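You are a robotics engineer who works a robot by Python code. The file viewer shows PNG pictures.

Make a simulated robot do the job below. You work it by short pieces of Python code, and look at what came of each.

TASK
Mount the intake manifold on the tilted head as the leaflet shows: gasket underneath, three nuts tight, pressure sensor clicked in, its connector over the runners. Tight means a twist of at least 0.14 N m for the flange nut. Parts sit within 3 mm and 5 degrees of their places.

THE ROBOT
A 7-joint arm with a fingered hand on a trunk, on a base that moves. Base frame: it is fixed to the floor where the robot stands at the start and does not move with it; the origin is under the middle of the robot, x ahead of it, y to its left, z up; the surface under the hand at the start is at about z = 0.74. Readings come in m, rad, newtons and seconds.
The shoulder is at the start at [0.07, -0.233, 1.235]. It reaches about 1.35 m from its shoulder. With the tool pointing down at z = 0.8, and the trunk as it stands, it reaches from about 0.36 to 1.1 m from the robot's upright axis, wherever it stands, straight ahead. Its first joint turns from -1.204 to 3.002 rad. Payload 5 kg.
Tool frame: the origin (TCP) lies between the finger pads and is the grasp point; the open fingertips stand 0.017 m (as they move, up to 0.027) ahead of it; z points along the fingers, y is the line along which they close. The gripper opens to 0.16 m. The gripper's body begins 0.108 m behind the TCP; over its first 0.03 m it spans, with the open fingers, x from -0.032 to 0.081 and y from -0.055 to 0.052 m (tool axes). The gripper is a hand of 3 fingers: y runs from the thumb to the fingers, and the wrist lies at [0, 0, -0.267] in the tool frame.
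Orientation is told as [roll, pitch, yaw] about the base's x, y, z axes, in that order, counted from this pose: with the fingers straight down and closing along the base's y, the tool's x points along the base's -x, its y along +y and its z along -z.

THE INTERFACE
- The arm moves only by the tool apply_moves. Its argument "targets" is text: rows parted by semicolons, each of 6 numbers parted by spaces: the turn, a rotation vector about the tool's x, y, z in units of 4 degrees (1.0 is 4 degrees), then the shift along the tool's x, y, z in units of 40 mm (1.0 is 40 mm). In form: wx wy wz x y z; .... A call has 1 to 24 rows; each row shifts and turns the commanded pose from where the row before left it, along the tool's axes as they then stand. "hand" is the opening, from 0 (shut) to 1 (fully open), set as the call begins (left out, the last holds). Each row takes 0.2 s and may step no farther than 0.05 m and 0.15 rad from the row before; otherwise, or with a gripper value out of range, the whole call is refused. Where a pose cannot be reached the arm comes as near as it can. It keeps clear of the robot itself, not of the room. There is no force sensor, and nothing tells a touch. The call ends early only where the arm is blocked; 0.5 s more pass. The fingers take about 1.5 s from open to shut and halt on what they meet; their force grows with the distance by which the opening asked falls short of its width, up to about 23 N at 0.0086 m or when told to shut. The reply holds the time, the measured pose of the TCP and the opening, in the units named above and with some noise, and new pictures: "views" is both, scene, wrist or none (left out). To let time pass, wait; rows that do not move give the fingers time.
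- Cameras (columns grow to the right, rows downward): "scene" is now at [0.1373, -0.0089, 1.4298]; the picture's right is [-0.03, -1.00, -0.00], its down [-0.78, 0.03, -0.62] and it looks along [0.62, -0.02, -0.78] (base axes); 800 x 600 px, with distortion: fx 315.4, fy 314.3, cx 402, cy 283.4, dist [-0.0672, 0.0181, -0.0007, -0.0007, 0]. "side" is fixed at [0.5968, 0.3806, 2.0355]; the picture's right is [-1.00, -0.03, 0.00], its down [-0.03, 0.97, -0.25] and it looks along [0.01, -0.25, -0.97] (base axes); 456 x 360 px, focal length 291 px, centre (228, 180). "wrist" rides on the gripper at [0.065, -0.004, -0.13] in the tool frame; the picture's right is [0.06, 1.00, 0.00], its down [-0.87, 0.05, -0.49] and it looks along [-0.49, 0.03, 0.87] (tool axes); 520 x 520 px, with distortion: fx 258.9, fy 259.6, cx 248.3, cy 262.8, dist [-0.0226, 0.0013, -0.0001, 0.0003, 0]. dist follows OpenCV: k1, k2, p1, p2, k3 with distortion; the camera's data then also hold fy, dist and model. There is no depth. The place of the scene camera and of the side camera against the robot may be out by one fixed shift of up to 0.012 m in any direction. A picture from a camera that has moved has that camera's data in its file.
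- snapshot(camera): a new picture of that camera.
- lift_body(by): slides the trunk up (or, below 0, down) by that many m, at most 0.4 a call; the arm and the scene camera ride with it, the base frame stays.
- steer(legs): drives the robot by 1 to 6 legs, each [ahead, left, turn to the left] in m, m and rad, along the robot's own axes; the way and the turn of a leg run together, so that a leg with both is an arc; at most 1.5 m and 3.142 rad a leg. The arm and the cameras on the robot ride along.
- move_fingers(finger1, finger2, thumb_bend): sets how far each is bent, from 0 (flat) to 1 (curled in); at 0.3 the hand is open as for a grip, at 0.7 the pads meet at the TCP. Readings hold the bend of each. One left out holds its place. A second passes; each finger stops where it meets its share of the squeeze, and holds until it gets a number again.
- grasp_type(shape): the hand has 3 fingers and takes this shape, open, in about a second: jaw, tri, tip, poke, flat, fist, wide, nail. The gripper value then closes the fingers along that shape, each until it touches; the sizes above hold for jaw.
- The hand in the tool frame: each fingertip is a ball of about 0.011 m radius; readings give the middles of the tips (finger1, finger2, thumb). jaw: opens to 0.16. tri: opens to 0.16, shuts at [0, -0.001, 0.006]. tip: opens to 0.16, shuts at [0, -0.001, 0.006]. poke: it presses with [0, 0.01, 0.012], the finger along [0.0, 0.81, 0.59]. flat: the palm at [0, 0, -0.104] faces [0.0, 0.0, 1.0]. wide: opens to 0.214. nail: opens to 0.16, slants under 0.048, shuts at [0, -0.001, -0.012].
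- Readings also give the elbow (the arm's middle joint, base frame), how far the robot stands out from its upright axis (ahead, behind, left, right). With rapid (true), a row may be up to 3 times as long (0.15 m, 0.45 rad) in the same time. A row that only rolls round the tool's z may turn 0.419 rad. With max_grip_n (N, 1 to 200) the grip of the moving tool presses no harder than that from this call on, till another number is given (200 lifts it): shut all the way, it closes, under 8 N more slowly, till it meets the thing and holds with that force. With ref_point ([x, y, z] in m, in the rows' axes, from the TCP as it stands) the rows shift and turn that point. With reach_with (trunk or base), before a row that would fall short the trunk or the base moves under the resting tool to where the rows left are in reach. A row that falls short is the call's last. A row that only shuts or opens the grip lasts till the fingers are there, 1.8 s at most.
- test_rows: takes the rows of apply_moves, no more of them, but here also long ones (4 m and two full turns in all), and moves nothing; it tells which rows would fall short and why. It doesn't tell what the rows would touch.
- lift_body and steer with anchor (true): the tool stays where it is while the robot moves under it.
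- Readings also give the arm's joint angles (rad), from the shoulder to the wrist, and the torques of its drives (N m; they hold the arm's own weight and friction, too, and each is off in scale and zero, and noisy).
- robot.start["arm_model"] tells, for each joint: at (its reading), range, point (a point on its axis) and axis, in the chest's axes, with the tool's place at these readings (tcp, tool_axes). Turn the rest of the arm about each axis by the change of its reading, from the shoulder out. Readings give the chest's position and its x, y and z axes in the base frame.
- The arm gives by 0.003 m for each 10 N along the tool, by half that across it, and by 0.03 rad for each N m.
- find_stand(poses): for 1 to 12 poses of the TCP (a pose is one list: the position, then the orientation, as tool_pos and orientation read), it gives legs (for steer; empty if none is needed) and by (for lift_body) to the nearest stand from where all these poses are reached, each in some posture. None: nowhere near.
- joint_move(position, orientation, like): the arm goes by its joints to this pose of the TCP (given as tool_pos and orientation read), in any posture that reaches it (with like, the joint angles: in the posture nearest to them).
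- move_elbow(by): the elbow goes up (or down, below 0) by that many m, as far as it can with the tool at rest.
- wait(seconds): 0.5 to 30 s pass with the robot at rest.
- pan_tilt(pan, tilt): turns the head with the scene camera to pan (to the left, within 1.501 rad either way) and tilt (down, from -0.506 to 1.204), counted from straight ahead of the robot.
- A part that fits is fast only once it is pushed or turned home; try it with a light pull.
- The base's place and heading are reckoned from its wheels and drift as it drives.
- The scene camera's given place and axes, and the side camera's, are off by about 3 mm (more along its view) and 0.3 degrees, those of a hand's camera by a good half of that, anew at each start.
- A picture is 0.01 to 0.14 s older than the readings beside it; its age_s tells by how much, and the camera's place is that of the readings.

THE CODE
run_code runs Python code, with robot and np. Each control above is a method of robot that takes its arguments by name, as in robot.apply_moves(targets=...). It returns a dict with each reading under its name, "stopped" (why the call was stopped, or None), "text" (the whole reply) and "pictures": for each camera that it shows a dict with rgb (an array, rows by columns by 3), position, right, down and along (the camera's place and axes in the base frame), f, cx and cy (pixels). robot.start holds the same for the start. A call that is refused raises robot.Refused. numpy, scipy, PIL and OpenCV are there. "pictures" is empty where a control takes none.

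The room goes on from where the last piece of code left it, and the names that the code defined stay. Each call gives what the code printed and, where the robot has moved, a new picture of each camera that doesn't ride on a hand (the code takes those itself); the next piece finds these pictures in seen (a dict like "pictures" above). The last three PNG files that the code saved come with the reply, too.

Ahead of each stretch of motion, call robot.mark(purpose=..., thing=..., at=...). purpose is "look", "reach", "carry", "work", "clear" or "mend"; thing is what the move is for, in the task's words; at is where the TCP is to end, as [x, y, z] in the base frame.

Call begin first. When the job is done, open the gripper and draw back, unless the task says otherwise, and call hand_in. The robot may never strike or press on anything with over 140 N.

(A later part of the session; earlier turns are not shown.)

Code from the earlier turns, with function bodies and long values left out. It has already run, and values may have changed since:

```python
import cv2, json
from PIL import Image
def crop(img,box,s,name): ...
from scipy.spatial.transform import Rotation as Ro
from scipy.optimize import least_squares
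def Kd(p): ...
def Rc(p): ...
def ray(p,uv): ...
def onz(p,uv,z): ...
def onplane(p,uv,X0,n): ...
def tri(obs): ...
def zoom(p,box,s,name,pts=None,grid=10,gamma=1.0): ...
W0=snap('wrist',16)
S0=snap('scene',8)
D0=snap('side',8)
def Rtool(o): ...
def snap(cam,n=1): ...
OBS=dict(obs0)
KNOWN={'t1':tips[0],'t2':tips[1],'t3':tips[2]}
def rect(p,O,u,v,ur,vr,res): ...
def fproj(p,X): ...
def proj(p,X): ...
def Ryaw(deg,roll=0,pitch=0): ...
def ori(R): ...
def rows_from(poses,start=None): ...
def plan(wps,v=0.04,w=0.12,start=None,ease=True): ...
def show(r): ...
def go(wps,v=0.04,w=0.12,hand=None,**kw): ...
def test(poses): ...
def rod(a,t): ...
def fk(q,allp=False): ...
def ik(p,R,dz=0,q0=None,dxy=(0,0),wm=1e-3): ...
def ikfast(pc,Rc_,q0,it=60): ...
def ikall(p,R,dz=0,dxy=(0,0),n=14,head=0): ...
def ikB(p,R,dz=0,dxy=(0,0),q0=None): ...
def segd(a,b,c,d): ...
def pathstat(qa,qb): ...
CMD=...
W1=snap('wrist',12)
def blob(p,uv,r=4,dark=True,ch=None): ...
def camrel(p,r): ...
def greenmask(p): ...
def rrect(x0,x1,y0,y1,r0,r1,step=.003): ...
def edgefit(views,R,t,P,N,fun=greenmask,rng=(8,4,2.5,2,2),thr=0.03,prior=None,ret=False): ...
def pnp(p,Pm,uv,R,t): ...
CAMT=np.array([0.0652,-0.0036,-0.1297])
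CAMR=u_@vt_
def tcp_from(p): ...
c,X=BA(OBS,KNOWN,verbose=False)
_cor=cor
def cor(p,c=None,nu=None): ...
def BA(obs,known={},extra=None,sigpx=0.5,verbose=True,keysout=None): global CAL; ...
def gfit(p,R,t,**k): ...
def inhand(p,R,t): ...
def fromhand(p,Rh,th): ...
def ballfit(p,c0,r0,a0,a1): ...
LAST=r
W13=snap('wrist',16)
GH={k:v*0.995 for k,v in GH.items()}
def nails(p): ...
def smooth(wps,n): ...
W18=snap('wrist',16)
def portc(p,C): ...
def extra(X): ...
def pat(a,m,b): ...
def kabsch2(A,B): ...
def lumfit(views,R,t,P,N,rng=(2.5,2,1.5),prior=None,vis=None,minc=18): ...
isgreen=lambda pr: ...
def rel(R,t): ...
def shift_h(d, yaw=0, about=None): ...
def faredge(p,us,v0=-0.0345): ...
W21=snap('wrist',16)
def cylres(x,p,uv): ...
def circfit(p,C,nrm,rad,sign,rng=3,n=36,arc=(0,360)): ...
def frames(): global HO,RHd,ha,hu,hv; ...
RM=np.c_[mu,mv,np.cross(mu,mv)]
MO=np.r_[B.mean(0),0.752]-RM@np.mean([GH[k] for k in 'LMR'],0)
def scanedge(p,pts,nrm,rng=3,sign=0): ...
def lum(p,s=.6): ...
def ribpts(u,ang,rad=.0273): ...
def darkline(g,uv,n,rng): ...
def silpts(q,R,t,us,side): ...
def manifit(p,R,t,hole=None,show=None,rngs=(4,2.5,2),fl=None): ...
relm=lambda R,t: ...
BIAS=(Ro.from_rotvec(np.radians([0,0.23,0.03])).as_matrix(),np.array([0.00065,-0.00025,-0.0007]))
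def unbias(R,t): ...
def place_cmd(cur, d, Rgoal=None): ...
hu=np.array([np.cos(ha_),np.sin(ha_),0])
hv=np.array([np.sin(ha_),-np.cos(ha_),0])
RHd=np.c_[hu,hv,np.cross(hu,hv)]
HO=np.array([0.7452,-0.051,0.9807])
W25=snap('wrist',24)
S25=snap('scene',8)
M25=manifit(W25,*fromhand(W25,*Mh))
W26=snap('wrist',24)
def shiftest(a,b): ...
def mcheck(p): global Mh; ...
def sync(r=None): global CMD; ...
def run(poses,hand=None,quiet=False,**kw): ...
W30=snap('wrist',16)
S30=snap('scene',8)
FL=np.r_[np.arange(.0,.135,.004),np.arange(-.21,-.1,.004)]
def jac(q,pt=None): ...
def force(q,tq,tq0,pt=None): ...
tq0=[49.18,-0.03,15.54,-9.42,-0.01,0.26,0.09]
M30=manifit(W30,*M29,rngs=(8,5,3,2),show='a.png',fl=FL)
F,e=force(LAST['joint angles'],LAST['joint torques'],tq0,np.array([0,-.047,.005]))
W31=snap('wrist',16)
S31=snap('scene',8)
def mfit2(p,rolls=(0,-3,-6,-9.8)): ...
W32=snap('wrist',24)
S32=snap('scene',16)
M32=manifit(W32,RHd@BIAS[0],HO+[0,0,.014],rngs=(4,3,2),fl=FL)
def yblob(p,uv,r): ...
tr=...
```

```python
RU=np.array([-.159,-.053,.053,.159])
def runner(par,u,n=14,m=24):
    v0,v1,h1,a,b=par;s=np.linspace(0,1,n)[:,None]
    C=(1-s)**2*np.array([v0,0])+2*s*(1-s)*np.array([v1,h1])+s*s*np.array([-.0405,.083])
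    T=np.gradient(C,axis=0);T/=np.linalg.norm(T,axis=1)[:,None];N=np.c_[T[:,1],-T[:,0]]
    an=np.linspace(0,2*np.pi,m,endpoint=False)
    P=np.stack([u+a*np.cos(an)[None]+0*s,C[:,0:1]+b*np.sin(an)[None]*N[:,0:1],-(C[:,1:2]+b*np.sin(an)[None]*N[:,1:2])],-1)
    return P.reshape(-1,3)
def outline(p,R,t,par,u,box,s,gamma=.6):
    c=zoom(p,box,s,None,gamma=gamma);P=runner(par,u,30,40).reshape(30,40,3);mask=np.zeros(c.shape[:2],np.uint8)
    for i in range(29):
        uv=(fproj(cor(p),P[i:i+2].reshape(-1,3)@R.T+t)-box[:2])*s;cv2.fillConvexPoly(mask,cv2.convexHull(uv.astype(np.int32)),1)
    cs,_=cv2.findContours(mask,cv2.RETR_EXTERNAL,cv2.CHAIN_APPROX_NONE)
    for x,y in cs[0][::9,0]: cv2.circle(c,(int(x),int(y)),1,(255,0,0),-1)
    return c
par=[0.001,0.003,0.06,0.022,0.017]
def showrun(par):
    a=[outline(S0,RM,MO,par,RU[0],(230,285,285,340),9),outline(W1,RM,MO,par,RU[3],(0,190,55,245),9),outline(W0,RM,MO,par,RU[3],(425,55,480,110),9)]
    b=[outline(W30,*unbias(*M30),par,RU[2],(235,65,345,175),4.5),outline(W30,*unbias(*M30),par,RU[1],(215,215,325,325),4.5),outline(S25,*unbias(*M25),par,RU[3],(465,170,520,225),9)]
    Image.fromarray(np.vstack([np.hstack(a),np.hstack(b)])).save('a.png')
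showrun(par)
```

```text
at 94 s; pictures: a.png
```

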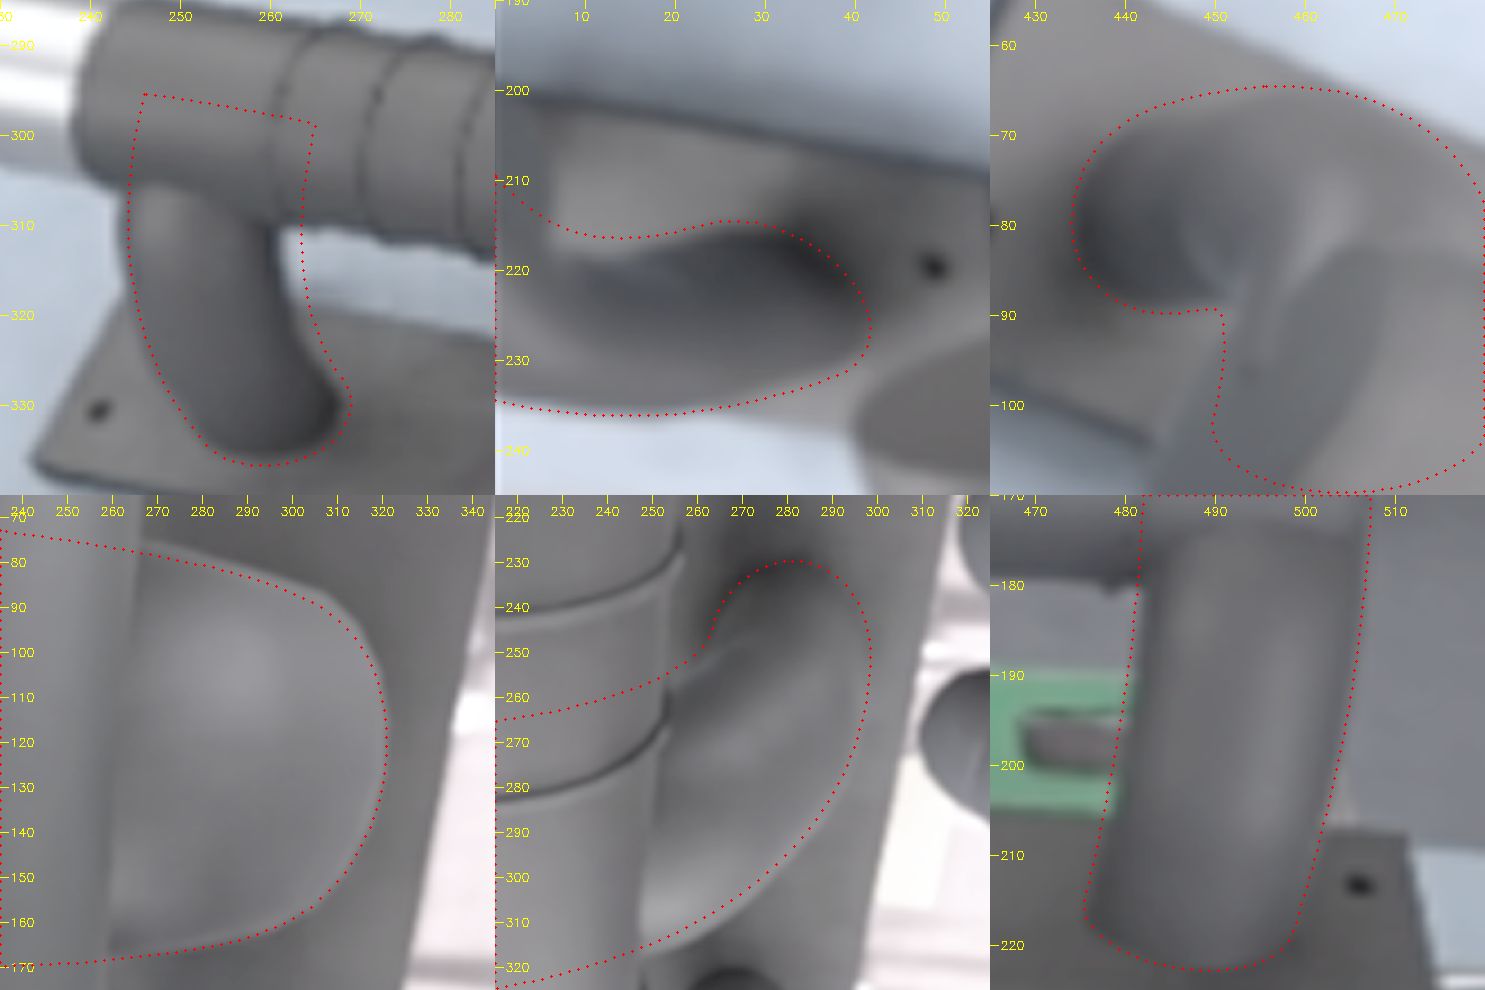

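```python
from scipy.spatial import cKDTree
par=[0.001,0.003,0.06,0.0207,0.016];FT=0.0142
print('plenum end u',(RHd.T@(onplane(cor(S32),(496,150),HO+RHd@[0,-.03,0],hv)-HO)),(RHd.T@(onplane(cor(S32),(305.8,141),HO+RHd@[0,-.02,0],hv)-HO)))
def cylpts(u0,u1,v,z,r,du=.002):
    an=np.linspace(0,2*np.pi,80,endpoint=False);U,An=np.meshgrid(np.arange(u0,u1+1e-6,du),an)
    P=[np.c_[U.ravel(),v+r*np.cos(An).ravel(),z+r*np.sin(An).ravel()]]
    for rr in np.arange(0,r,.002):
        for u in(u0,u1):P.append(np.c_[np.full(80,u),v+rr*np.cos(an),z+rr*np.sin(an)])
    return np.vstack(P)
def gridpts(u0,u1,v0,v1,z,d=.002):
    U,V=np.meshgrid(np.arange(u0,u1,d),np.arange(v0,v1,d));return np.c_[U.ravel(),V.ravel(),np.full(U.size,z)]
an=np.linspace(0,2*np.pi,40)
MP=np.vstack([runner(par,u,50,60) for u in RU]+[cylpts(-.22,.182,-.0405,-.083,.0268),gridpts(-.218,.21,-.034,.029,0)]+[np.c_[.0927+rr*np.cos(an),-.0405+rr*np.sin(an),np.full(40,z)] for z,rr in[(z,.012) for z in np.arange(-.1225,-.1,.002)]+[(-.1225,.009)]])
MP=MP+[0,0,-FT]
ENV=np.vstack([MP,gridpts(-.23,.22,.028,.13,0.004,.004)]);TREE=cKDTree(ENV)
def caps(a,b,r,n=7): return np.c_[np.linspace(a,b,n),np.full(n,r)]
def handpts(o=0.001,shape='nail',skip=()):
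    P=[]
    for i,(x,sg,r) in enumerate(((.015,1,.0105),(-.015,1,.0105),(0,-1,.0118))):
        if i in skip: continue
        y=o/2+r
        if shape=='nail': J=[(y,-.0125),(y+.0235,-.0205),(.059+o*.27,-.052-o*.15),(.038,-.112)]
        else: J=[(y,.005),(y+(.018 if sg>0 else .011),-.017),(.05+o*.27,-.05),(.038,-.112)]
        J=[np.array([x,sg*a,b]) for a,b in J]
        P+=[caps(J[0],J[1],r,5),caps(J[1],J[2],r+.0015),caps(J[2],J[3],r+.002,10)]
    for y in(-.025,0,.025):P+=[caps([0,y,-.138],[0,y,-.17],.032,3)]
    P+=[caps([0,0,-.17],[0,0,-.27],.04,5),caps([.04,0,-.145],[.066,0,-.137],.017,3),caps([-.04,0,-.14],[-.04,0,-.16],.012,2)]
    return np.vstack(P)
def clear(R,t,H):  # R,t: tool pose in head frame
    d,_=TREE.query(H[:,:3]@R.T+t);d=d-H[:,3];i=d.argmin();return d[i],i
H=handpts()
for k in 'LMR':
    tip=GH[k]+[0,0,-.023];print(k)
    for tilt in (0,10,15,20,30,40,50,60):
        best=[]
        for xo in(-.0075,0,.0075):
            for yaw in range(0,360,10):
                for ax in (range(0,360,30) if tilt else [0]):
                    R=Ro.from_euler('z',yaw,degrees=True).as_matrix()@Ro.from_rotvec(np.radians(tilt)*np.array([np.cos(np.radians(ax)),np.sin(np.radians(ax)),0])).as_matrix()
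                    t=tip+[0,0,-.003]-R@[xo,0,-.002];d,i=clear(R,t,H);best.append((round(d*1000,1),xo,yaw,ax))
        best.sort(reverse=True);print('  tilt',tilt,best[:3],[b for b in best if b[3] in(90,270)][:2])
```

```text
plenum end u [ 0.1797 -0.03   -0.1029] [-0.22   -0.02   -0.1106]
L
  tilt 0 [(np.float64(8.9), -0.0075, 120, 0), (np.float64(6.5), 0.0075, 320, 0), (np.float64(4.6), -0.0075, 110, 0)] []
  tilt 10 [(np.float64(10.7), -0.0075, 140, 330), (np.float64(10.6), -0.0075, 130, 330), (np.float64(10.6), -0.0075, 120, 330)] [(np.float64(9.1), -0.0075, 130, 270), (np.float64(9.1), -0.0075, 120, 270)]
  tilt 15 [(np.float64(10.1), -0.0075, 140, 300), (np.float64(10.0), -0.0075, 140, 330), (np.float64(10.0), -0.0075, 130, 330)] [(np.float64(9.3), 0, 130, 270), (np.float64(8.2), -0.0075, 140, 270)]
  tilt 20 [(np.float64(9.8), -0.0075, 150, 300), (np.float64(9.5), -0.0075, 140, 300), (np.float64(9.2), -0.0075, 140, 330)] [(np.float64(8.1), 0, 130, 270), (np.float64(7.5), 0, 120, 270)]
  tilt 30 [(np.float64(7.3), 0.0075, 130, 270), (np.float64(7.2), -0.0075, 150, 300), (np.float64(7.1), -0.0075, 160, 300)] [(np.float64(7.3), 0.0075, 130, 270), (np.float64(6.0), 0, 140, 270)]
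  tilt 40 [(np.float64(6.3), -0.0075, 330, 120), (np.float64(6.1), -0.0075, 320, 120), (np.float64(5.6), -0.0075, 340, 120)] [(np.float64(5.4), 0.0075, 140, 270), (np.float64(5.4), 0.0075, 130, 270)]
  tilt 50 [(np.float64(7.3), -0.0075, 290, 120), (np.float64(7.2), -0.0075, 300, 120), (np.float64(7.0), -0.0075, 310, 120)] [(np.float64(3.5), 0.0075, 140, 270), (np.float64(3.4), 0.0075, 150, 270)]
  tilt 60 [(np.float64(5.7), -0.0075, 300, 120), (np.float64(5.7), -0.0075, 290, 120), (np.float64(5.7), -0.0075, 280, 120)] [(np.float64(1.4), 0.0075, 140, 270), (np.float64(1.4), 0.0075, 130, 270)]
M
  tilt 0 [(np.float64(-11.1), 0.0075, 260, 0), (np.float64(-11.1), 0, 270, 0), (np.float64(-11.1), 0, 90, 0)] []
  tilt 10 [(np.float64(-7.8), 0.0075, 280, 90), (np.float64(-7.8), -0.0075, 80, 270), (np.float64(-7.9), 0.0075, 280, 60)] [(np.float64(-7.8), 0.0075, 280, 90), (np.float64(-7.8), -0.0075, 80, 270)]
  tilt 15 [(np.float64(-5.9), 0.0075, 270, 150), (np.float64(-5.9), -0.0075, 90, 210), (np.float64(-6.4), 0.0075, 280, 90)] [(np.float64(-6.4), 0.0075, 280, 90), (np.float64(-6.4), -0.0075, 80, 270)]
  tilt 20 [(np.float64(-4.2), 0.0075, 270, 120), (np.float64(-4.2), -0.0075, 90, 240), (np.float64(-4.5), 0.0075, 290, 30)] [(np.float64(-5.2), 0.0075, 280, 90), (np.float64(-5.2), -0.0075, 80, 270)]
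  tilt 30 [(np.float64(0.4), 0.0075, 240, 150), (np.float64(0.4), -0.0075, 120, 210), (np.float64(0.2), 0, 240, 150)] [(np.float64(-3.7), 0.0075, 280, 90), (np.float64(-3.7), -0.0075, 80, 270)]
  tilt 40 [(np.float64(1.0), 0.0075, 30, 330), (np.float64(1.0), -0.0075, 330, 30), (np.float64(0.9), 0.0075, 350, 0)] [(np.float64(-2.5), 0.0075, 280, 90), (np.float64(-2.5), 0.0075, 270, 90)]
  tilt 50 [(np.float64(0.9), 0.0075, 110, 240), (np.float64(0.9), -0.0075, 250, 120), (np.float64(0.1), 0, 240, 120)] [(np.float64(-1.6), 0.0075, 280, 90), (np.float64(-1.6), -0.0075, 80, 270)]
  tilt 60 [(np.float64(-0.3), 0.0075, 120, 240), (np.float64(-0.3), -0.0075, 240, 120), (np.float64(-1.8), 0.0075, 90, 270)] [(np.float64(-1.8), 0.0075, 90, 270), (np.float64(-1.8), -0.0075, 270, 90)]
R
  tilt 0 [(np.float64(7.0), 0.0075, 200, 0), (np.float64(2.9), 0.0075, 210, 0), (np.float64(2.9), 0.0075, 190, 0)] []
  tilt 10 [(np.float64(10.7), 0.0075, 190, 30), (np.float64(10.3), 0.0075, 190, 60), (np.float64(9.2), 0.0075, 200, 60)] [(np.float64(9.1), 0.0075, 190, 90), (np.float64(9.0), 0.0075, 200, 90)]
  tilt 15 [(np.float64(10.1), 0.0075, 200, 60), (np.float64(10.1), 0.0075, 190, 60), (np.float64(10.0), 0.0075, 190, 30)] [(np.float64(8.2), 0.0075, 200, 90), (np.float64(8.2), 0.0075, 190, 90)]
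  tilt 20 [(np.float64(9.8), 0.0075, 200, 60), (np.float64(9.5), 0.0075, 190, 60), (np.float64(9.2), 0.0075, 200, 30)] [(np.float64(7.3), 0.0075, 200, 90), (np.float64(7.3), 0.0075, 190, 90)]
  tilt 30 [(np.float64(7.5), 0.0075, 210, 60), (np.float64(7.4), 0.0075, 200, 60), (np.float64(7.4), -0.0075, 340, 300)] [(np.float64(5.9), 0, 200, 90), (np.float64(5.6), 0, 190, 90)]
  tilt 40 [(np.float64(4.9), 0.0075, 210, 60), (np.float64(4.9), -0.0075, 330, 300), (np.float64(4.8), 0.0075, 200, 60)] [(np.float64(4.6), -0.0075, 180, 90), (np.float64(4.4), -0.0075, 190, 90)]
  tilt 50 [(np.float64(3.6), 0.0075, 320, 270), (np.float64(3.5), 0.0075, 330, 270), (np.float64(3.5), 0.0075, 310, 270)] [(np.float64(3.6), 0.0075, 320, 270), (np.float64(3.5), 0.0075, 330, 270)]
  tilt 60 [(np.float64(4.1), 0.0075, 350, 240), (np.float64(4.1), 0.0075, 10, 240), (np.float64(4.1), 0.0075, 0, 240)] [(np.float64(1.6), 0.0075, 320, 270), (np.float64(1.5), 0.0075, 330, 270)]
at 94 s; pictures: none, as the robot has not moved
```

```python
def armclear(q,chest=None):
    ch=np.array(LAST['chest position']) if chest is None else chest
    pts=fk(np.array(q),True)[2]@np.array(LAST['chest axes'])+ch
    P=np.vstack([np.linspace(pts[3],pts[4],25),np.linspace(pts[4],pts[5],8),np.linspace(pts[5],pts[6],5)])
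    d,_=TREE.query((P-HO)@RHd);return d.min()
for z in (0.83,0.755):
    for y in (0.005,-0.025,-0.08):
        q,e,m,pts=ikB(np.array([0.92,y,z]),Ryaw(0));print(z,y,q.round(2),'axis-to-surface %.3f'%armclear(q))
robot.mark(purpose='reach',thing='flange nut',at=[0.929,-0.025,0.755])
r=robot.grasp_type(shape='nail')
Rn=Ryaw(0)
ps=plan([([0.86,-0.04,1.17],Ryaw(60)),([0.925,-0.03,1.08],Ryaw(22)),([0.93,-0.025,0.95],Rn),([0.93,-0.025,0.86],Rn)],v=0.04,w=0.14)
print(len(ps));r=test(ps)
if 'would fall short' not in r: run(ps,hand=0.02/0.16)
print(armclear(LAST['joint angles']),LAST['elbow'])
W33=snap('wrist',24)
zoom(W33,(0,0,520,520),2,'a.png',grid=40)
```

```text
0.83 0.005 [ 1.78  0.13 -2.12  1.2  -1.15  0.38  1.09] axis-to-surface 0.100
0.83 -0.025 [ 1.78  0.18 -2.12  1.23 -1.15  0.36  1.07] axis-to-surface 0.104
0.83 -0.08 [ 1.79  0.26 -2.12  1.27 -1.15  0.34  1.03] axis-to-surface 0.110
0.755 0.005 [ 1.67  0.13 -2.08  1.15 -1.14  0.29  1.05] axis-to-surface 0.060
0.755 -0.025 [ 1.67  0.18 -2.08  1.18 -1.14  0.28  1.03] axis-to-surface 0.061
0.755 -0.08 [ 1.68  0.26 -2.08  1.22 -1.14  0.26  0.99] axis-to-surface 0.054
15
every row is in reach
fingertips at the last pose, as now bent (base frame): [[0.916, 0.065, 0.853], [0.946, 0.065, 0.853], [0.932, -0.115, 0.854]]
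t 98.4 pos [0.9309, -0.0243, 0.8593] ori [ 0.   -0.11  0.11] w 0.0196 stopped None
  err mm [ 0.9  0.7 -0.7] deg [ 0.   -0.11  0.11] q [1.81, 0.18, -2.094, 1.223, -1.19, 0.374, 1.052]
  tips [[0.015, 0.02, -0.012], [-0.0155, 0.0216, -0.0121], [-0.0008, -0.0218, -0.0127]] tq [60.55, 2.59, 16.12, -5.3, 0.24, 0.11, 0.13]
0.10926216274659017 [0.6173, -0.3036, 1.3503]
at 98 s; pictures: scene, side, a.png
```

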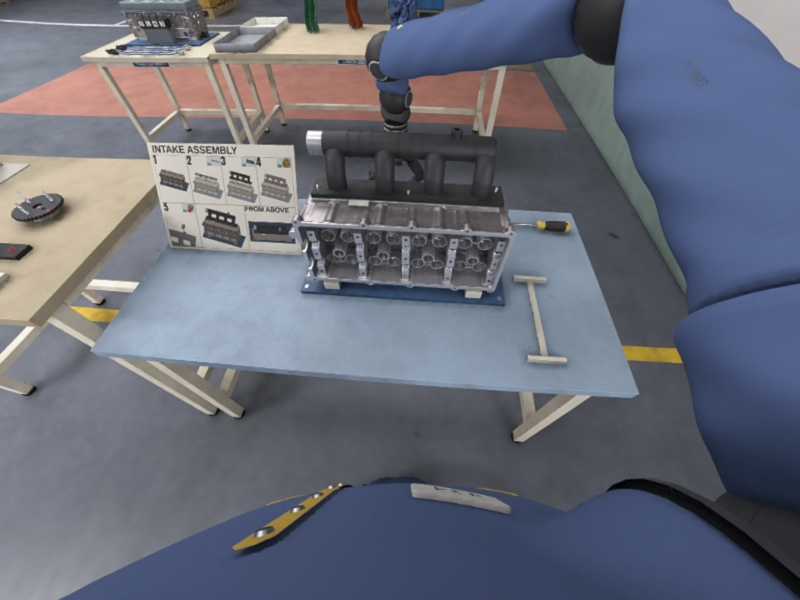

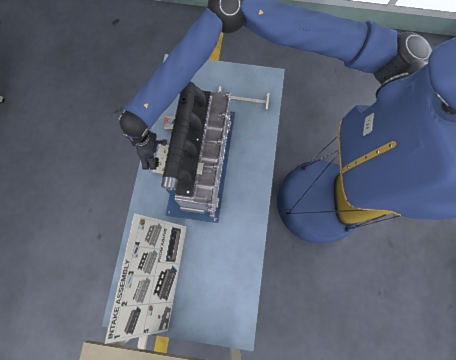

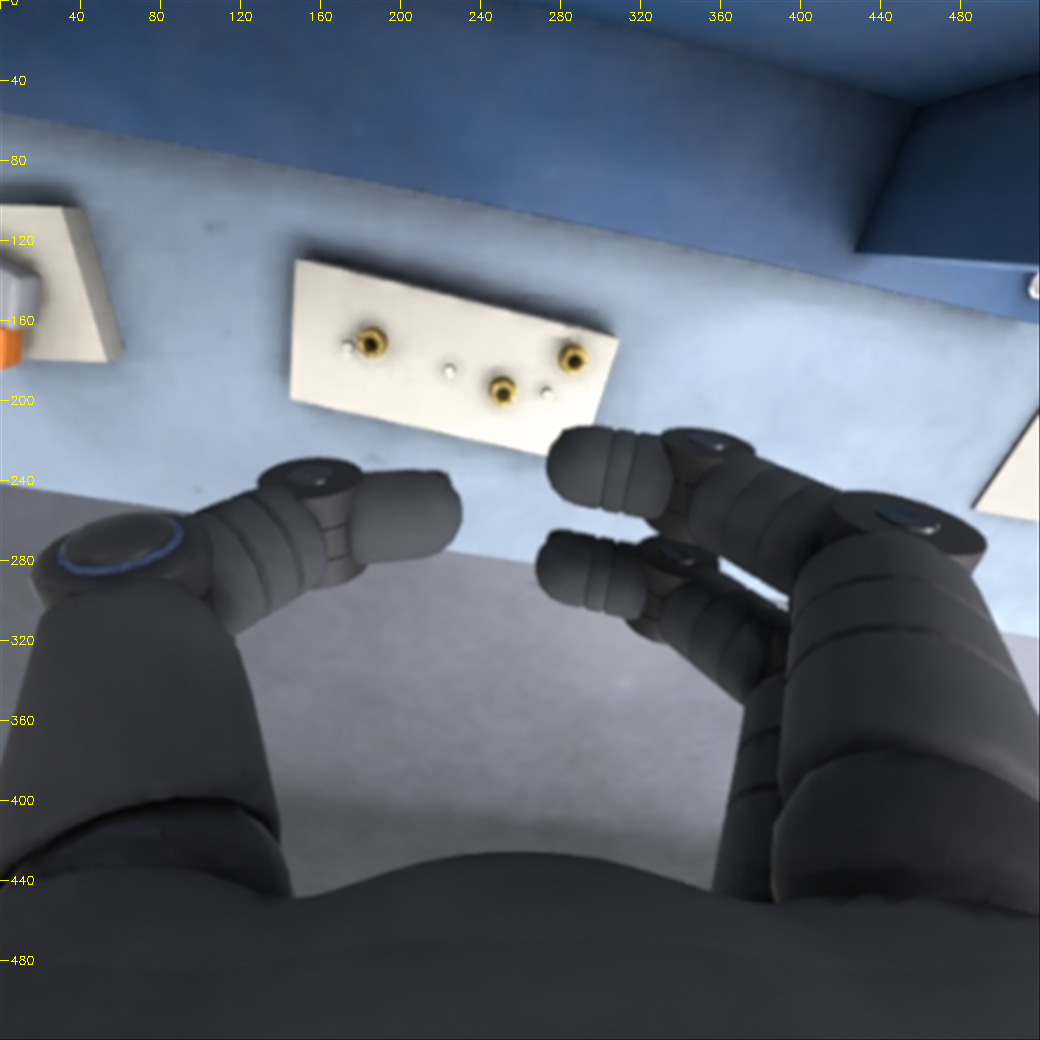

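```python
def ikq3(p,R,q3,dz=0,q0=None):
    ch=np.array(LAST['chest position'])+[0,0,dz];CA=np.array(LAST['chest axes']).T
    pc=CA.T@(np.array(p)-ch);Rc_=CA.T@R
    def f(q):
        a,B=fk(q);return np.r_[a-pc,.3*Ro.from_matrix(B@Rc_.T).as_rotvec(),.1*(q[2]-q3)]
    r=least_squares(f,np.array(LAST['joint angles']) if q0 is None else q0);return r.x,ch,(fk(r.x,True)[2]@CA.T+ch)[3]
for dz in (0,0.1,0.2,0.3):
    for q3 in (-1.8,-2.08,-2.3,-2.5):
        o=[]
        for p in ([0.921,-0.025,0.755],[0.905,-0.08,0.755]):
            q,ch,el=ikq3(p,Ryaw(0),q3,dz);o.append('%.3f'%armclear(q,ch))
        print(dz,q3,q.round(2),el.round(2),o)
zoom(W33,(160,150,310,215),9,'a.png',grid=10,gamma=1.3)
zoom(W33,(190,200,320,315),9,'b.png',grid=10,gamma=.6)
```

```text
0 -1.8 [ 1.55  0.33 -1.8   1.24 -1.34  0.05  0.92] [ 0.62 -0.38  1.21] ['0.038', '0.043']
0 -2.08 [ 1.69  0.29 -2.08  1.29 -1.14  0.23  1.02] [ 0.62 -0.36  1.28] ['0.060', '0.049']
0 -2.3 [ 1.79  0.22 -2.3   1.32 -0.95  0.36  1.14] [ 0.62 -0.33  1.33] ['0.061', '0.055']
0 -2.5 [ 1.87  0.15 -2.5   1.36 -0.74  0.46  1.27] [ 0.62 -0.29  1.37] ['0.055', '0.053']
0.1 -1.8 [ 1.42  0.3  -1.8   1.14 -1.26 -0.02  0.85] [ 0.61 -0.36  1.25] ['0.052', '0.051']
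0.1 -2.08 [ 1.55  0.26 -2.08  1.19 -1.08  0.17  0.98] [ 0.62 -0.34  1.31] ['0.071', '0.059']
0.1 -2.3 [ 1.65  0.2  -2.3   1.23 -0.9   0.3   1.1 ] [ 0.63 -0.31  1.35] ['0.068', '0.064']
0.1 -2.5 [ 1.73  0.13 -2.5   1.26 -0.71  0.39  1.24] [ 0.63 -0.28  1.39] ['0.062', '0.061']
0.2 -1.8 [ 1.3   0.25 -1.8   0.98 -1.18 -0.06  0.76] [ 0.6  -0.33  1.28] ['0.066', '0.057']
0.2 -2.08 [ 1.42  0.21 -2.08  1.04 -1.02  0.13  0.9 ] [ 0.62 -0.32  1.33] ['0.075', '0.066']
0.2 -2.3 [ 1.5   0.16 -2.3   1.08 -0.86  0.26  1.04] [ 0.63 -0.29  1.37] ['0.072', '0.071']
0.2 -2.5 [ 1.57  0.1  -2.5   1.11 -0.69  0.36  1.19] [ 0.63 -0.26  1.4 ] ['0.066', '0.064']
0.3 -1.8 [ 1.18  0.16 -1.8   0.75 -1.09 -0.06  0.62] [ 0.59 -0.28  1.31] ['0.075', '0.063']
0.3 -2.08 [ 1.27  0.13 -2.08  0.81 -0.96  0.13  0.8 ] [ 0.6  -0.27  1.35] ['0.074', '0.071']
0.3 -2.3 [ 1.34  0.1  -2.3   0.86 -0.83  0.27  0.95] [ 0.61 -0.26  1.38] ['0.070', '0.070']
0.3 -2.5 [ 1.4   0.05 -2.5   0.9  -0.67  0.37  1.12] [ 0.62 -0.23  1.41] ['0.063', '0.064']
at 98 s; pictures: a.png, b.png
```

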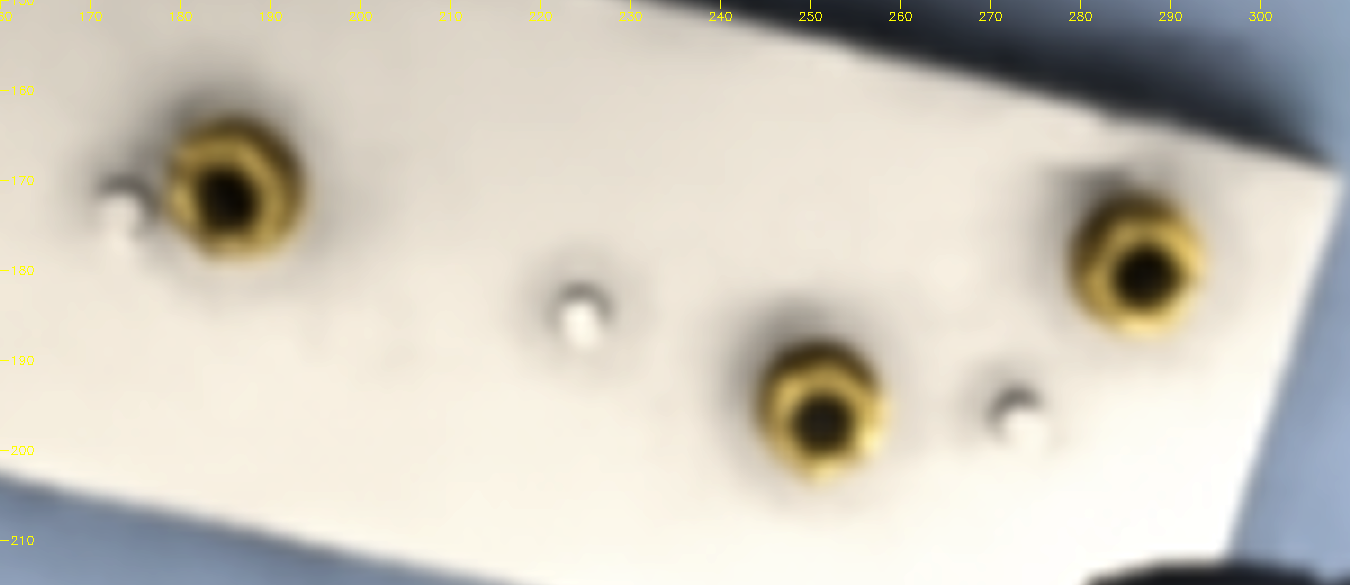

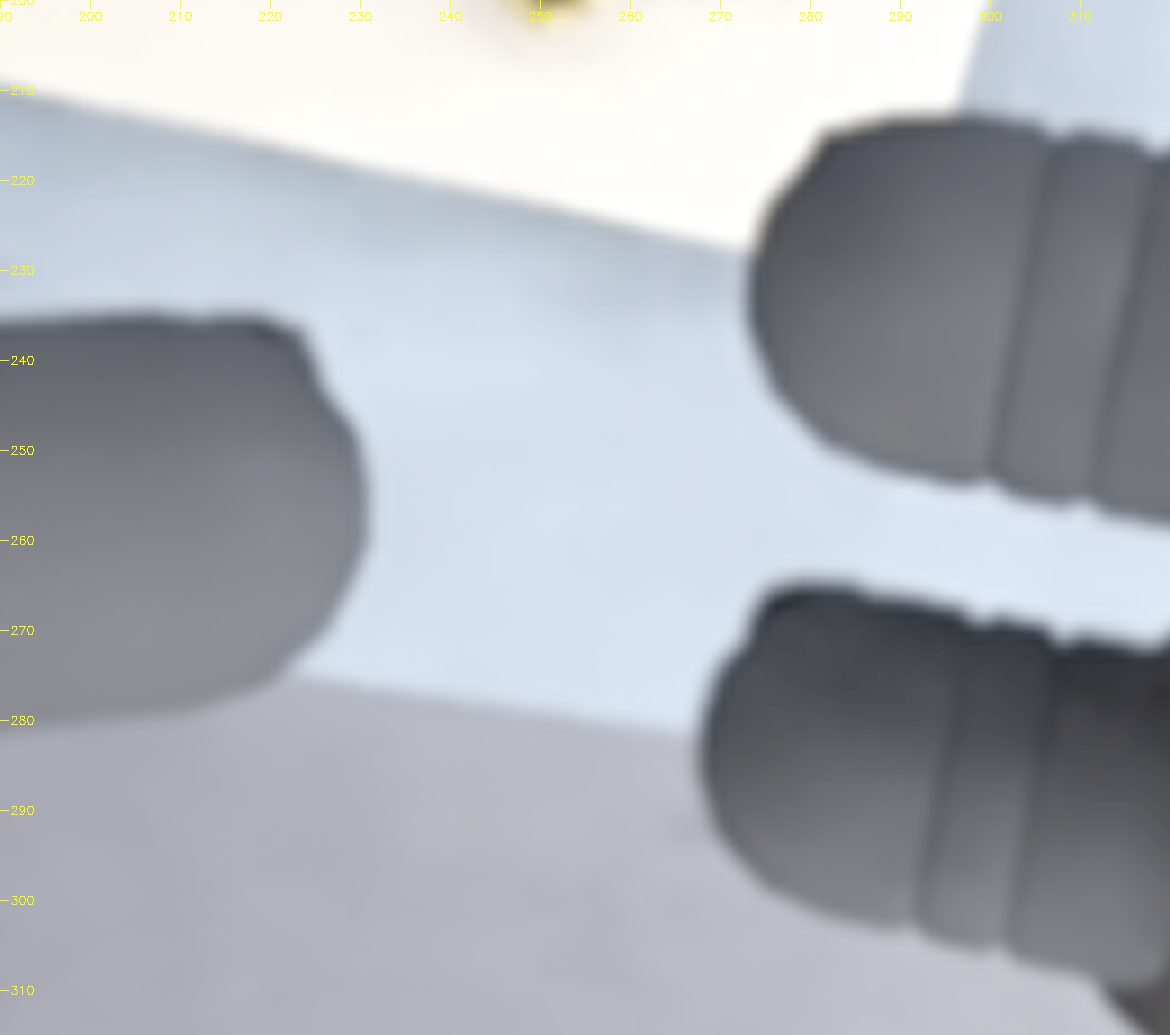

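```python
robot.mark(purpose='reach',thing='flange nut',at=[0.929,-0.025,0.755])
r=robot.lift_body(by=0.2,anchor=True);LAST=r;show(r);print(r['text']);print(armclear(LAST['joint angles']))
W34=snap('wrist',24)
def toolcam(p):
    return _cor(dict(f=p['f'],fy=p['fy'],cx=p['cx'],cy=p['cy'],dist=p['dist'],position=CAMT,right=CAMR[0],down=CAMR[1],along=CAMR[2],cam='wrist',rgb=p['rgb']))
TC=toolcam(W33)
for z in (-.002,0,.002): print(z,(onz(TC,[(281.5,214.5),(275,266.5),(223.5,237)],z)*1000).round(1).tolist())
for k,uv in (('nutA',(185.2,172.3)),('nutB',(251.5,197)),('nutC',(287,180.6))):
    b=blob(W33,uv,4,1);print(k,onz(cor(W33),b,0.758),onz(cor(W34),blob(W34,proj(cor(W34),onz(cor(W33),b,.758)),4,1),0.758))
print('pegs',onz(cor(W33),[(173.5,172.5),(224.5,184.5),(273,195.5)],0.752))
zoom(W34,(160,150,310,215),9,'a.png',grid=10,gamma=1.3)
```

```text
t 102.0 pos [0.9306, -0.0256, 0.8586] ori [ 0.06 -0.11  0.23] w 0.0196 stopped None
  err mm [ 0.6 -0.6 -1.4] deg [ 0.06 -0.11  0.23] q [1.587, 0.122, -2.183, 1.084, -1.021, 0.279, 1.035]
  tips [[0.015, 0.02, -0.012], [-0.0155, 0.0216, -0.0121], [-0.0008, -0.0218, -0.0127]] tq [62.19, 1.3, 14.55, -4.45, 0.06, 0.14, 0.15]
clock: 102.0
tool_pos: [0.9306, -0.0256, 0.8586]
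orientation: [0.001, -0.002, 0.004]
width: 0.0196
shape: nail
bend: [0.7, 0.7, 0.56]
fingertips: [[0.015, 0.02, -0.012], [-0.0155, 0.0216, -0.0121], [-0.0008, -0.0218, -0.0127]]
joint angles: [1.587, 0.122, -2.183, 1.084, -1.021, 0.279, 1.035]
joint torques: [62.19, 1.3, 14.55, -4.45, 0.06, 0.14, 0.15]
elbow: [0.6302, -0.2732, 1.4221]
trunk travel left (down, up): [-0.826, 0.114]
robot x, y, heading: [0.0009, 0.0009, 0.001]
stands out: [0.99, 0.28, 0.28, 0.376]
chest position: [0.0078, -0.003, 1.434]
chest axes: [[1.0, 0.0, -0.0059], [0.0, 1.0, 0.0021], [0.0059, -0.0021, 1.0]]
head pan, tilt: [-0.033, 0.899]
0.10993960955943578
-0.002 [[21.0, 15.6, -2.0], [-10.1, 15.7, -2.0], [6.6, -14.1, -2.0]]
0 [[20.4, 16.0, 0.0], [-11.2, 16.1, 0.0], [5.7, -14.3, 0.0]]
0.002 [[19.7, 16.3, 2.0], [-12.4, 16.4, 2.0], [4.8, -14.4, 2.0]]
nutA [ 0.9119 -0.0843  0.758 ] [ 0.9108 -0.0822  0.758 ]
nutB [ 0.9301 -0.026   0.758 ] [ 0.9288 -0.0242  0.758 ]
nutC [0.9138 0.0042 0.758 ] [0.9126 0.0059 0.758 ]
pegs [[ 0.9139 -0.096   0.752 ]
 [ 0.9217 -0.0509  0.752 ]
 [ 0.9289 -0.0063  0.752 ]]
at 102 s; pictures: scene, side, a.png
```

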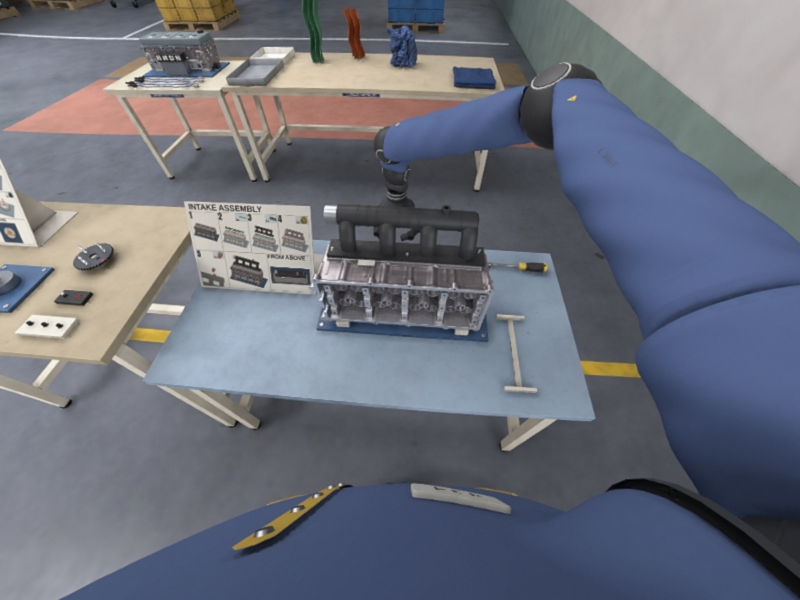

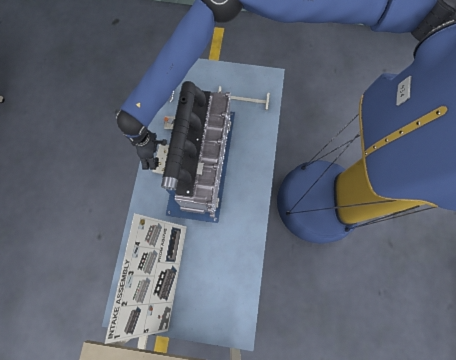

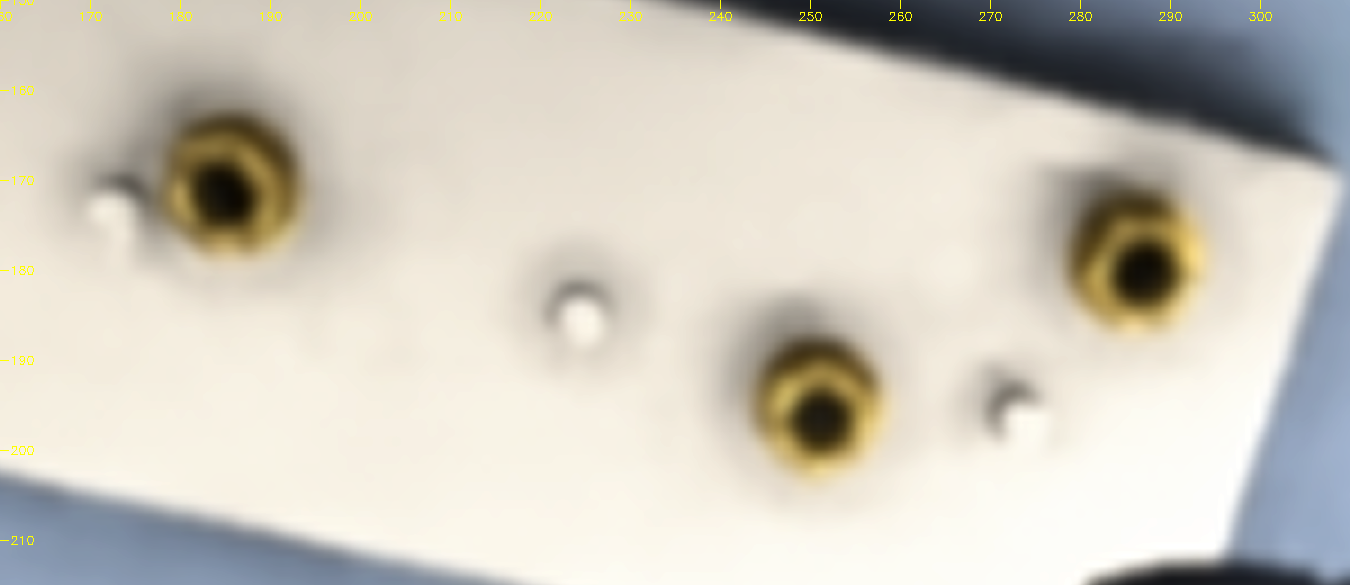

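```python
S40=snap('scene',8);D40=snap('side',8);W40=snap('wrist',10)
zoom(S40,(0,0,800,600),1.6,'s.png',grid=50)
zoom(D40,(0,0,456,360),2.8,'d.png',grid=20)
zoom(W40,(0,0,520,520),2.2,'w.png',grid=40)
```

```text
at 102 s; pictures: s.png, d.png, w.png
```

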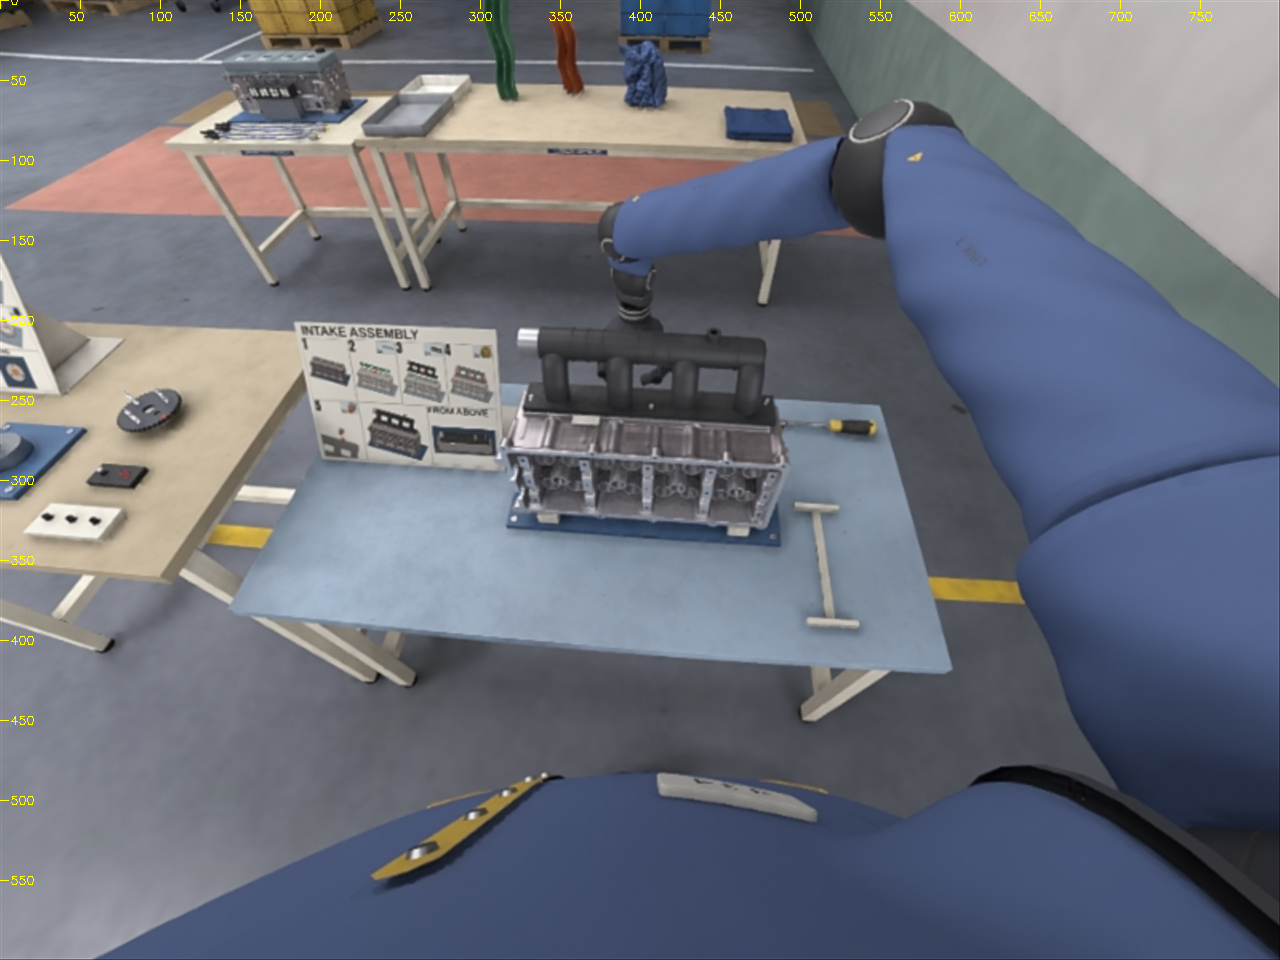

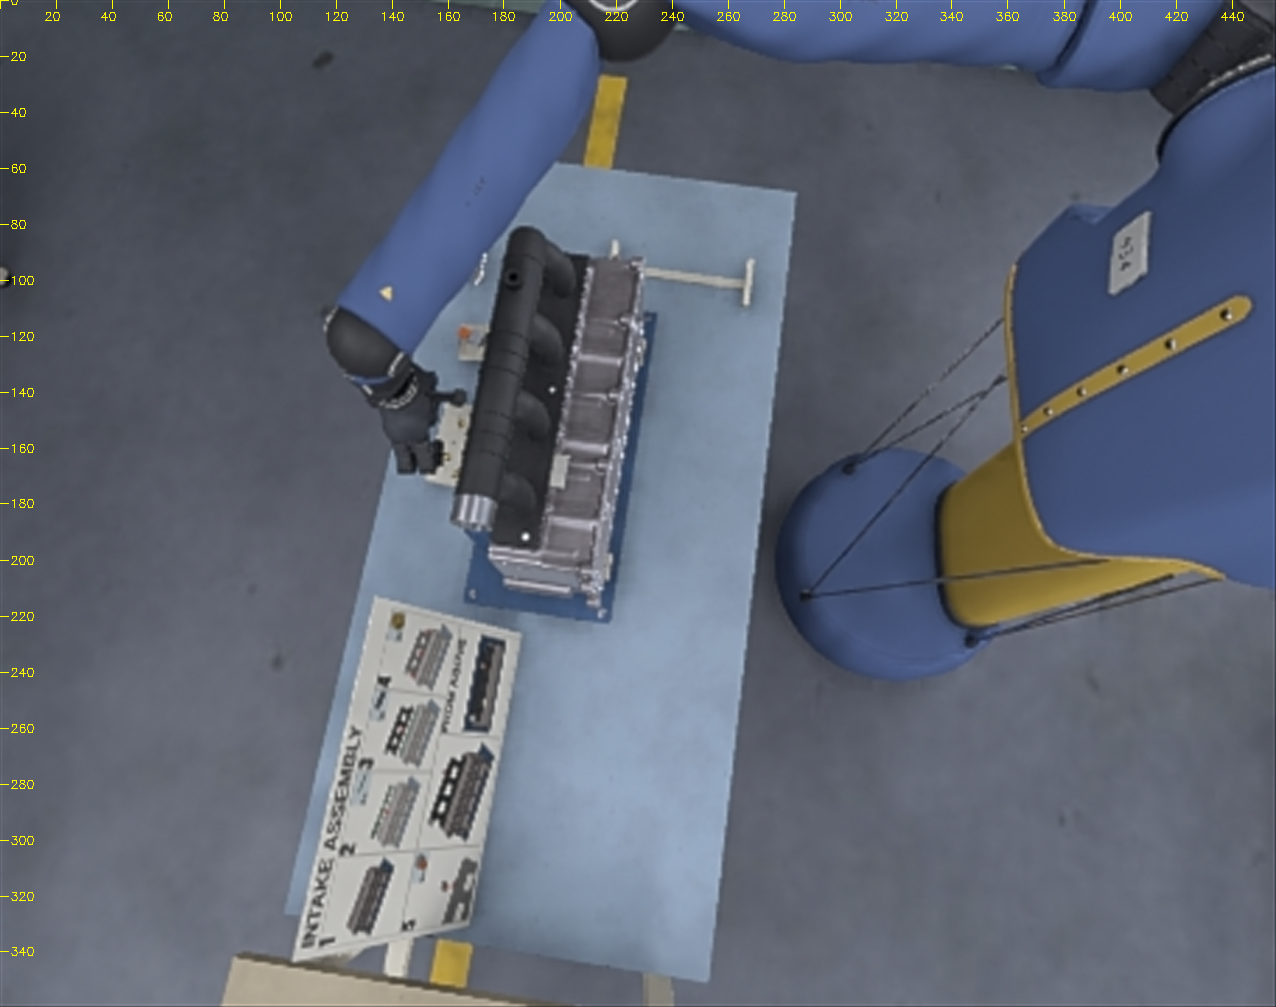

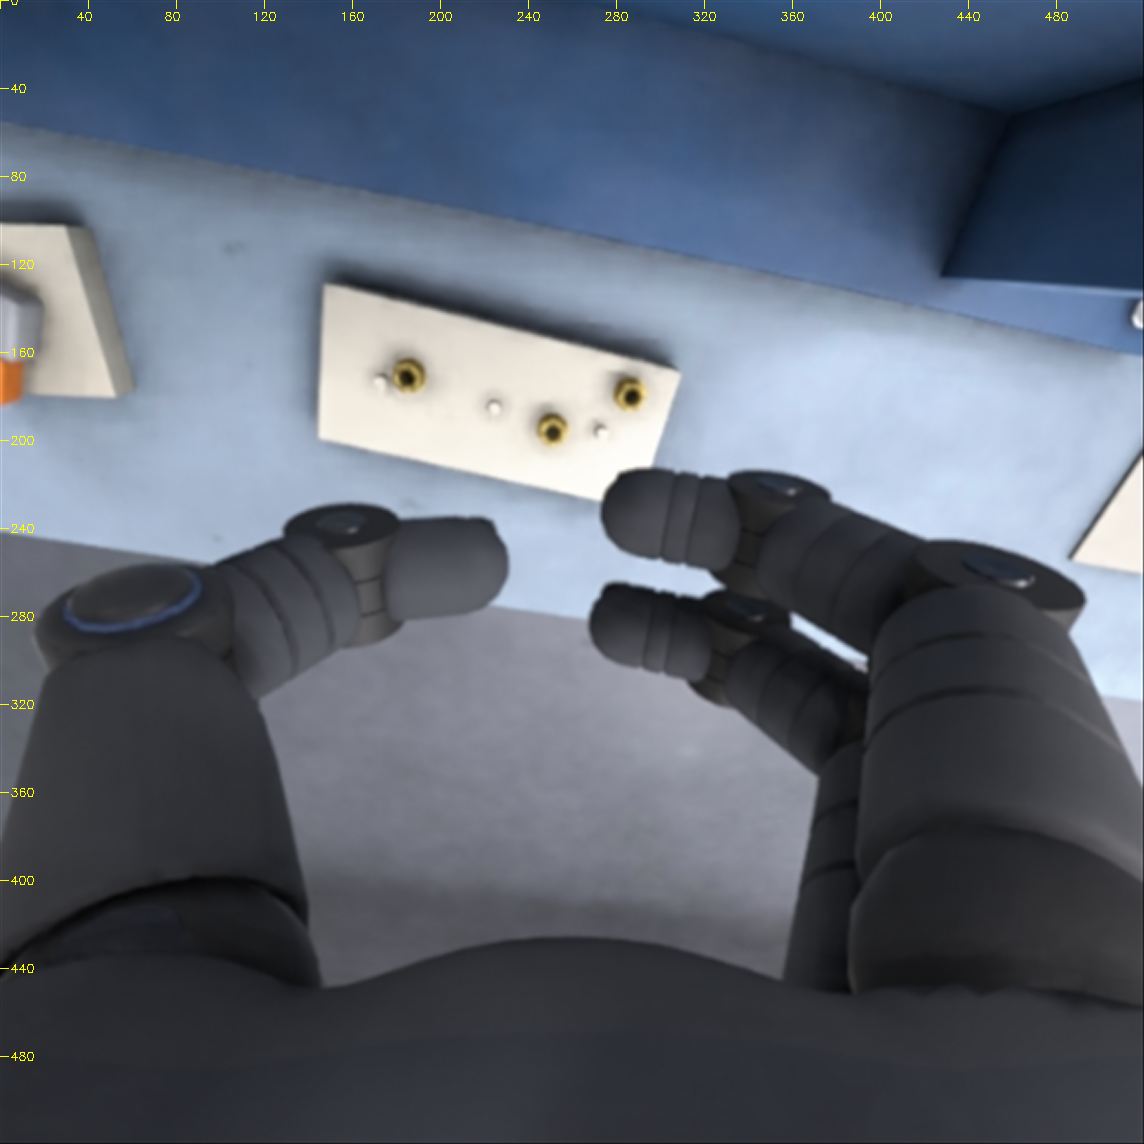

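```python
print(ENV.shape, ENV.min(0), ENV.max(0))
Eb=ENV@RHd.T+HO
print(Eb.min(0),Eb.max(0))
import matplotlib
zoom(W40,(160,150,310,215),8,'w.png',grid=10)
zoom(S40,(180,195,320,300),9,'s.png',grid=0)
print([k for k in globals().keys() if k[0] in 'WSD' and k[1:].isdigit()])
```

```text
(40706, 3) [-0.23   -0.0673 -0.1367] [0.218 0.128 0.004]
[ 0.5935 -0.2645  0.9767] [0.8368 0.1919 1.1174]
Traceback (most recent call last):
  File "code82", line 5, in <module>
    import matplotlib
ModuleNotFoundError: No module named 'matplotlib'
at 102 s; pictures: none, as the robot has not moved
```

```python
zoom(W40,(160,150,310,215),8,'w.png',grid=10)
zoom(S40,(180,195,320,300),9,'s.png',grid=0)
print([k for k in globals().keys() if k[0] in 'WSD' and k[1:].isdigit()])
zoom(W33,(0,0,520,520),2,'d.png',grid=40)
```

```text
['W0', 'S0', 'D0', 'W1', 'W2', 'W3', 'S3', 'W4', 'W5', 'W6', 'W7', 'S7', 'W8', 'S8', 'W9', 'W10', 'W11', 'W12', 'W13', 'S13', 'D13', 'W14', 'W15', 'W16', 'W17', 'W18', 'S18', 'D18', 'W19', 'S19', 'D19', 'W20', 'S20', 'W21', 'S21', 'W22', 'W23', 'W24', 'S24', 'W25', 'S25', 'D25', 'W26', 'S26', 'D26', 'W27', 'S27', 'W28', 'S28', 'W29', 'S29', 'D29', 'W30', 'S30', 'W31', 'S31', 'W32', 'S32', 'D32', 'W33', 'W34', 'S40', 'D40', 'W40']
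at 102 s; pictures: w.png, s.png, d.png
```

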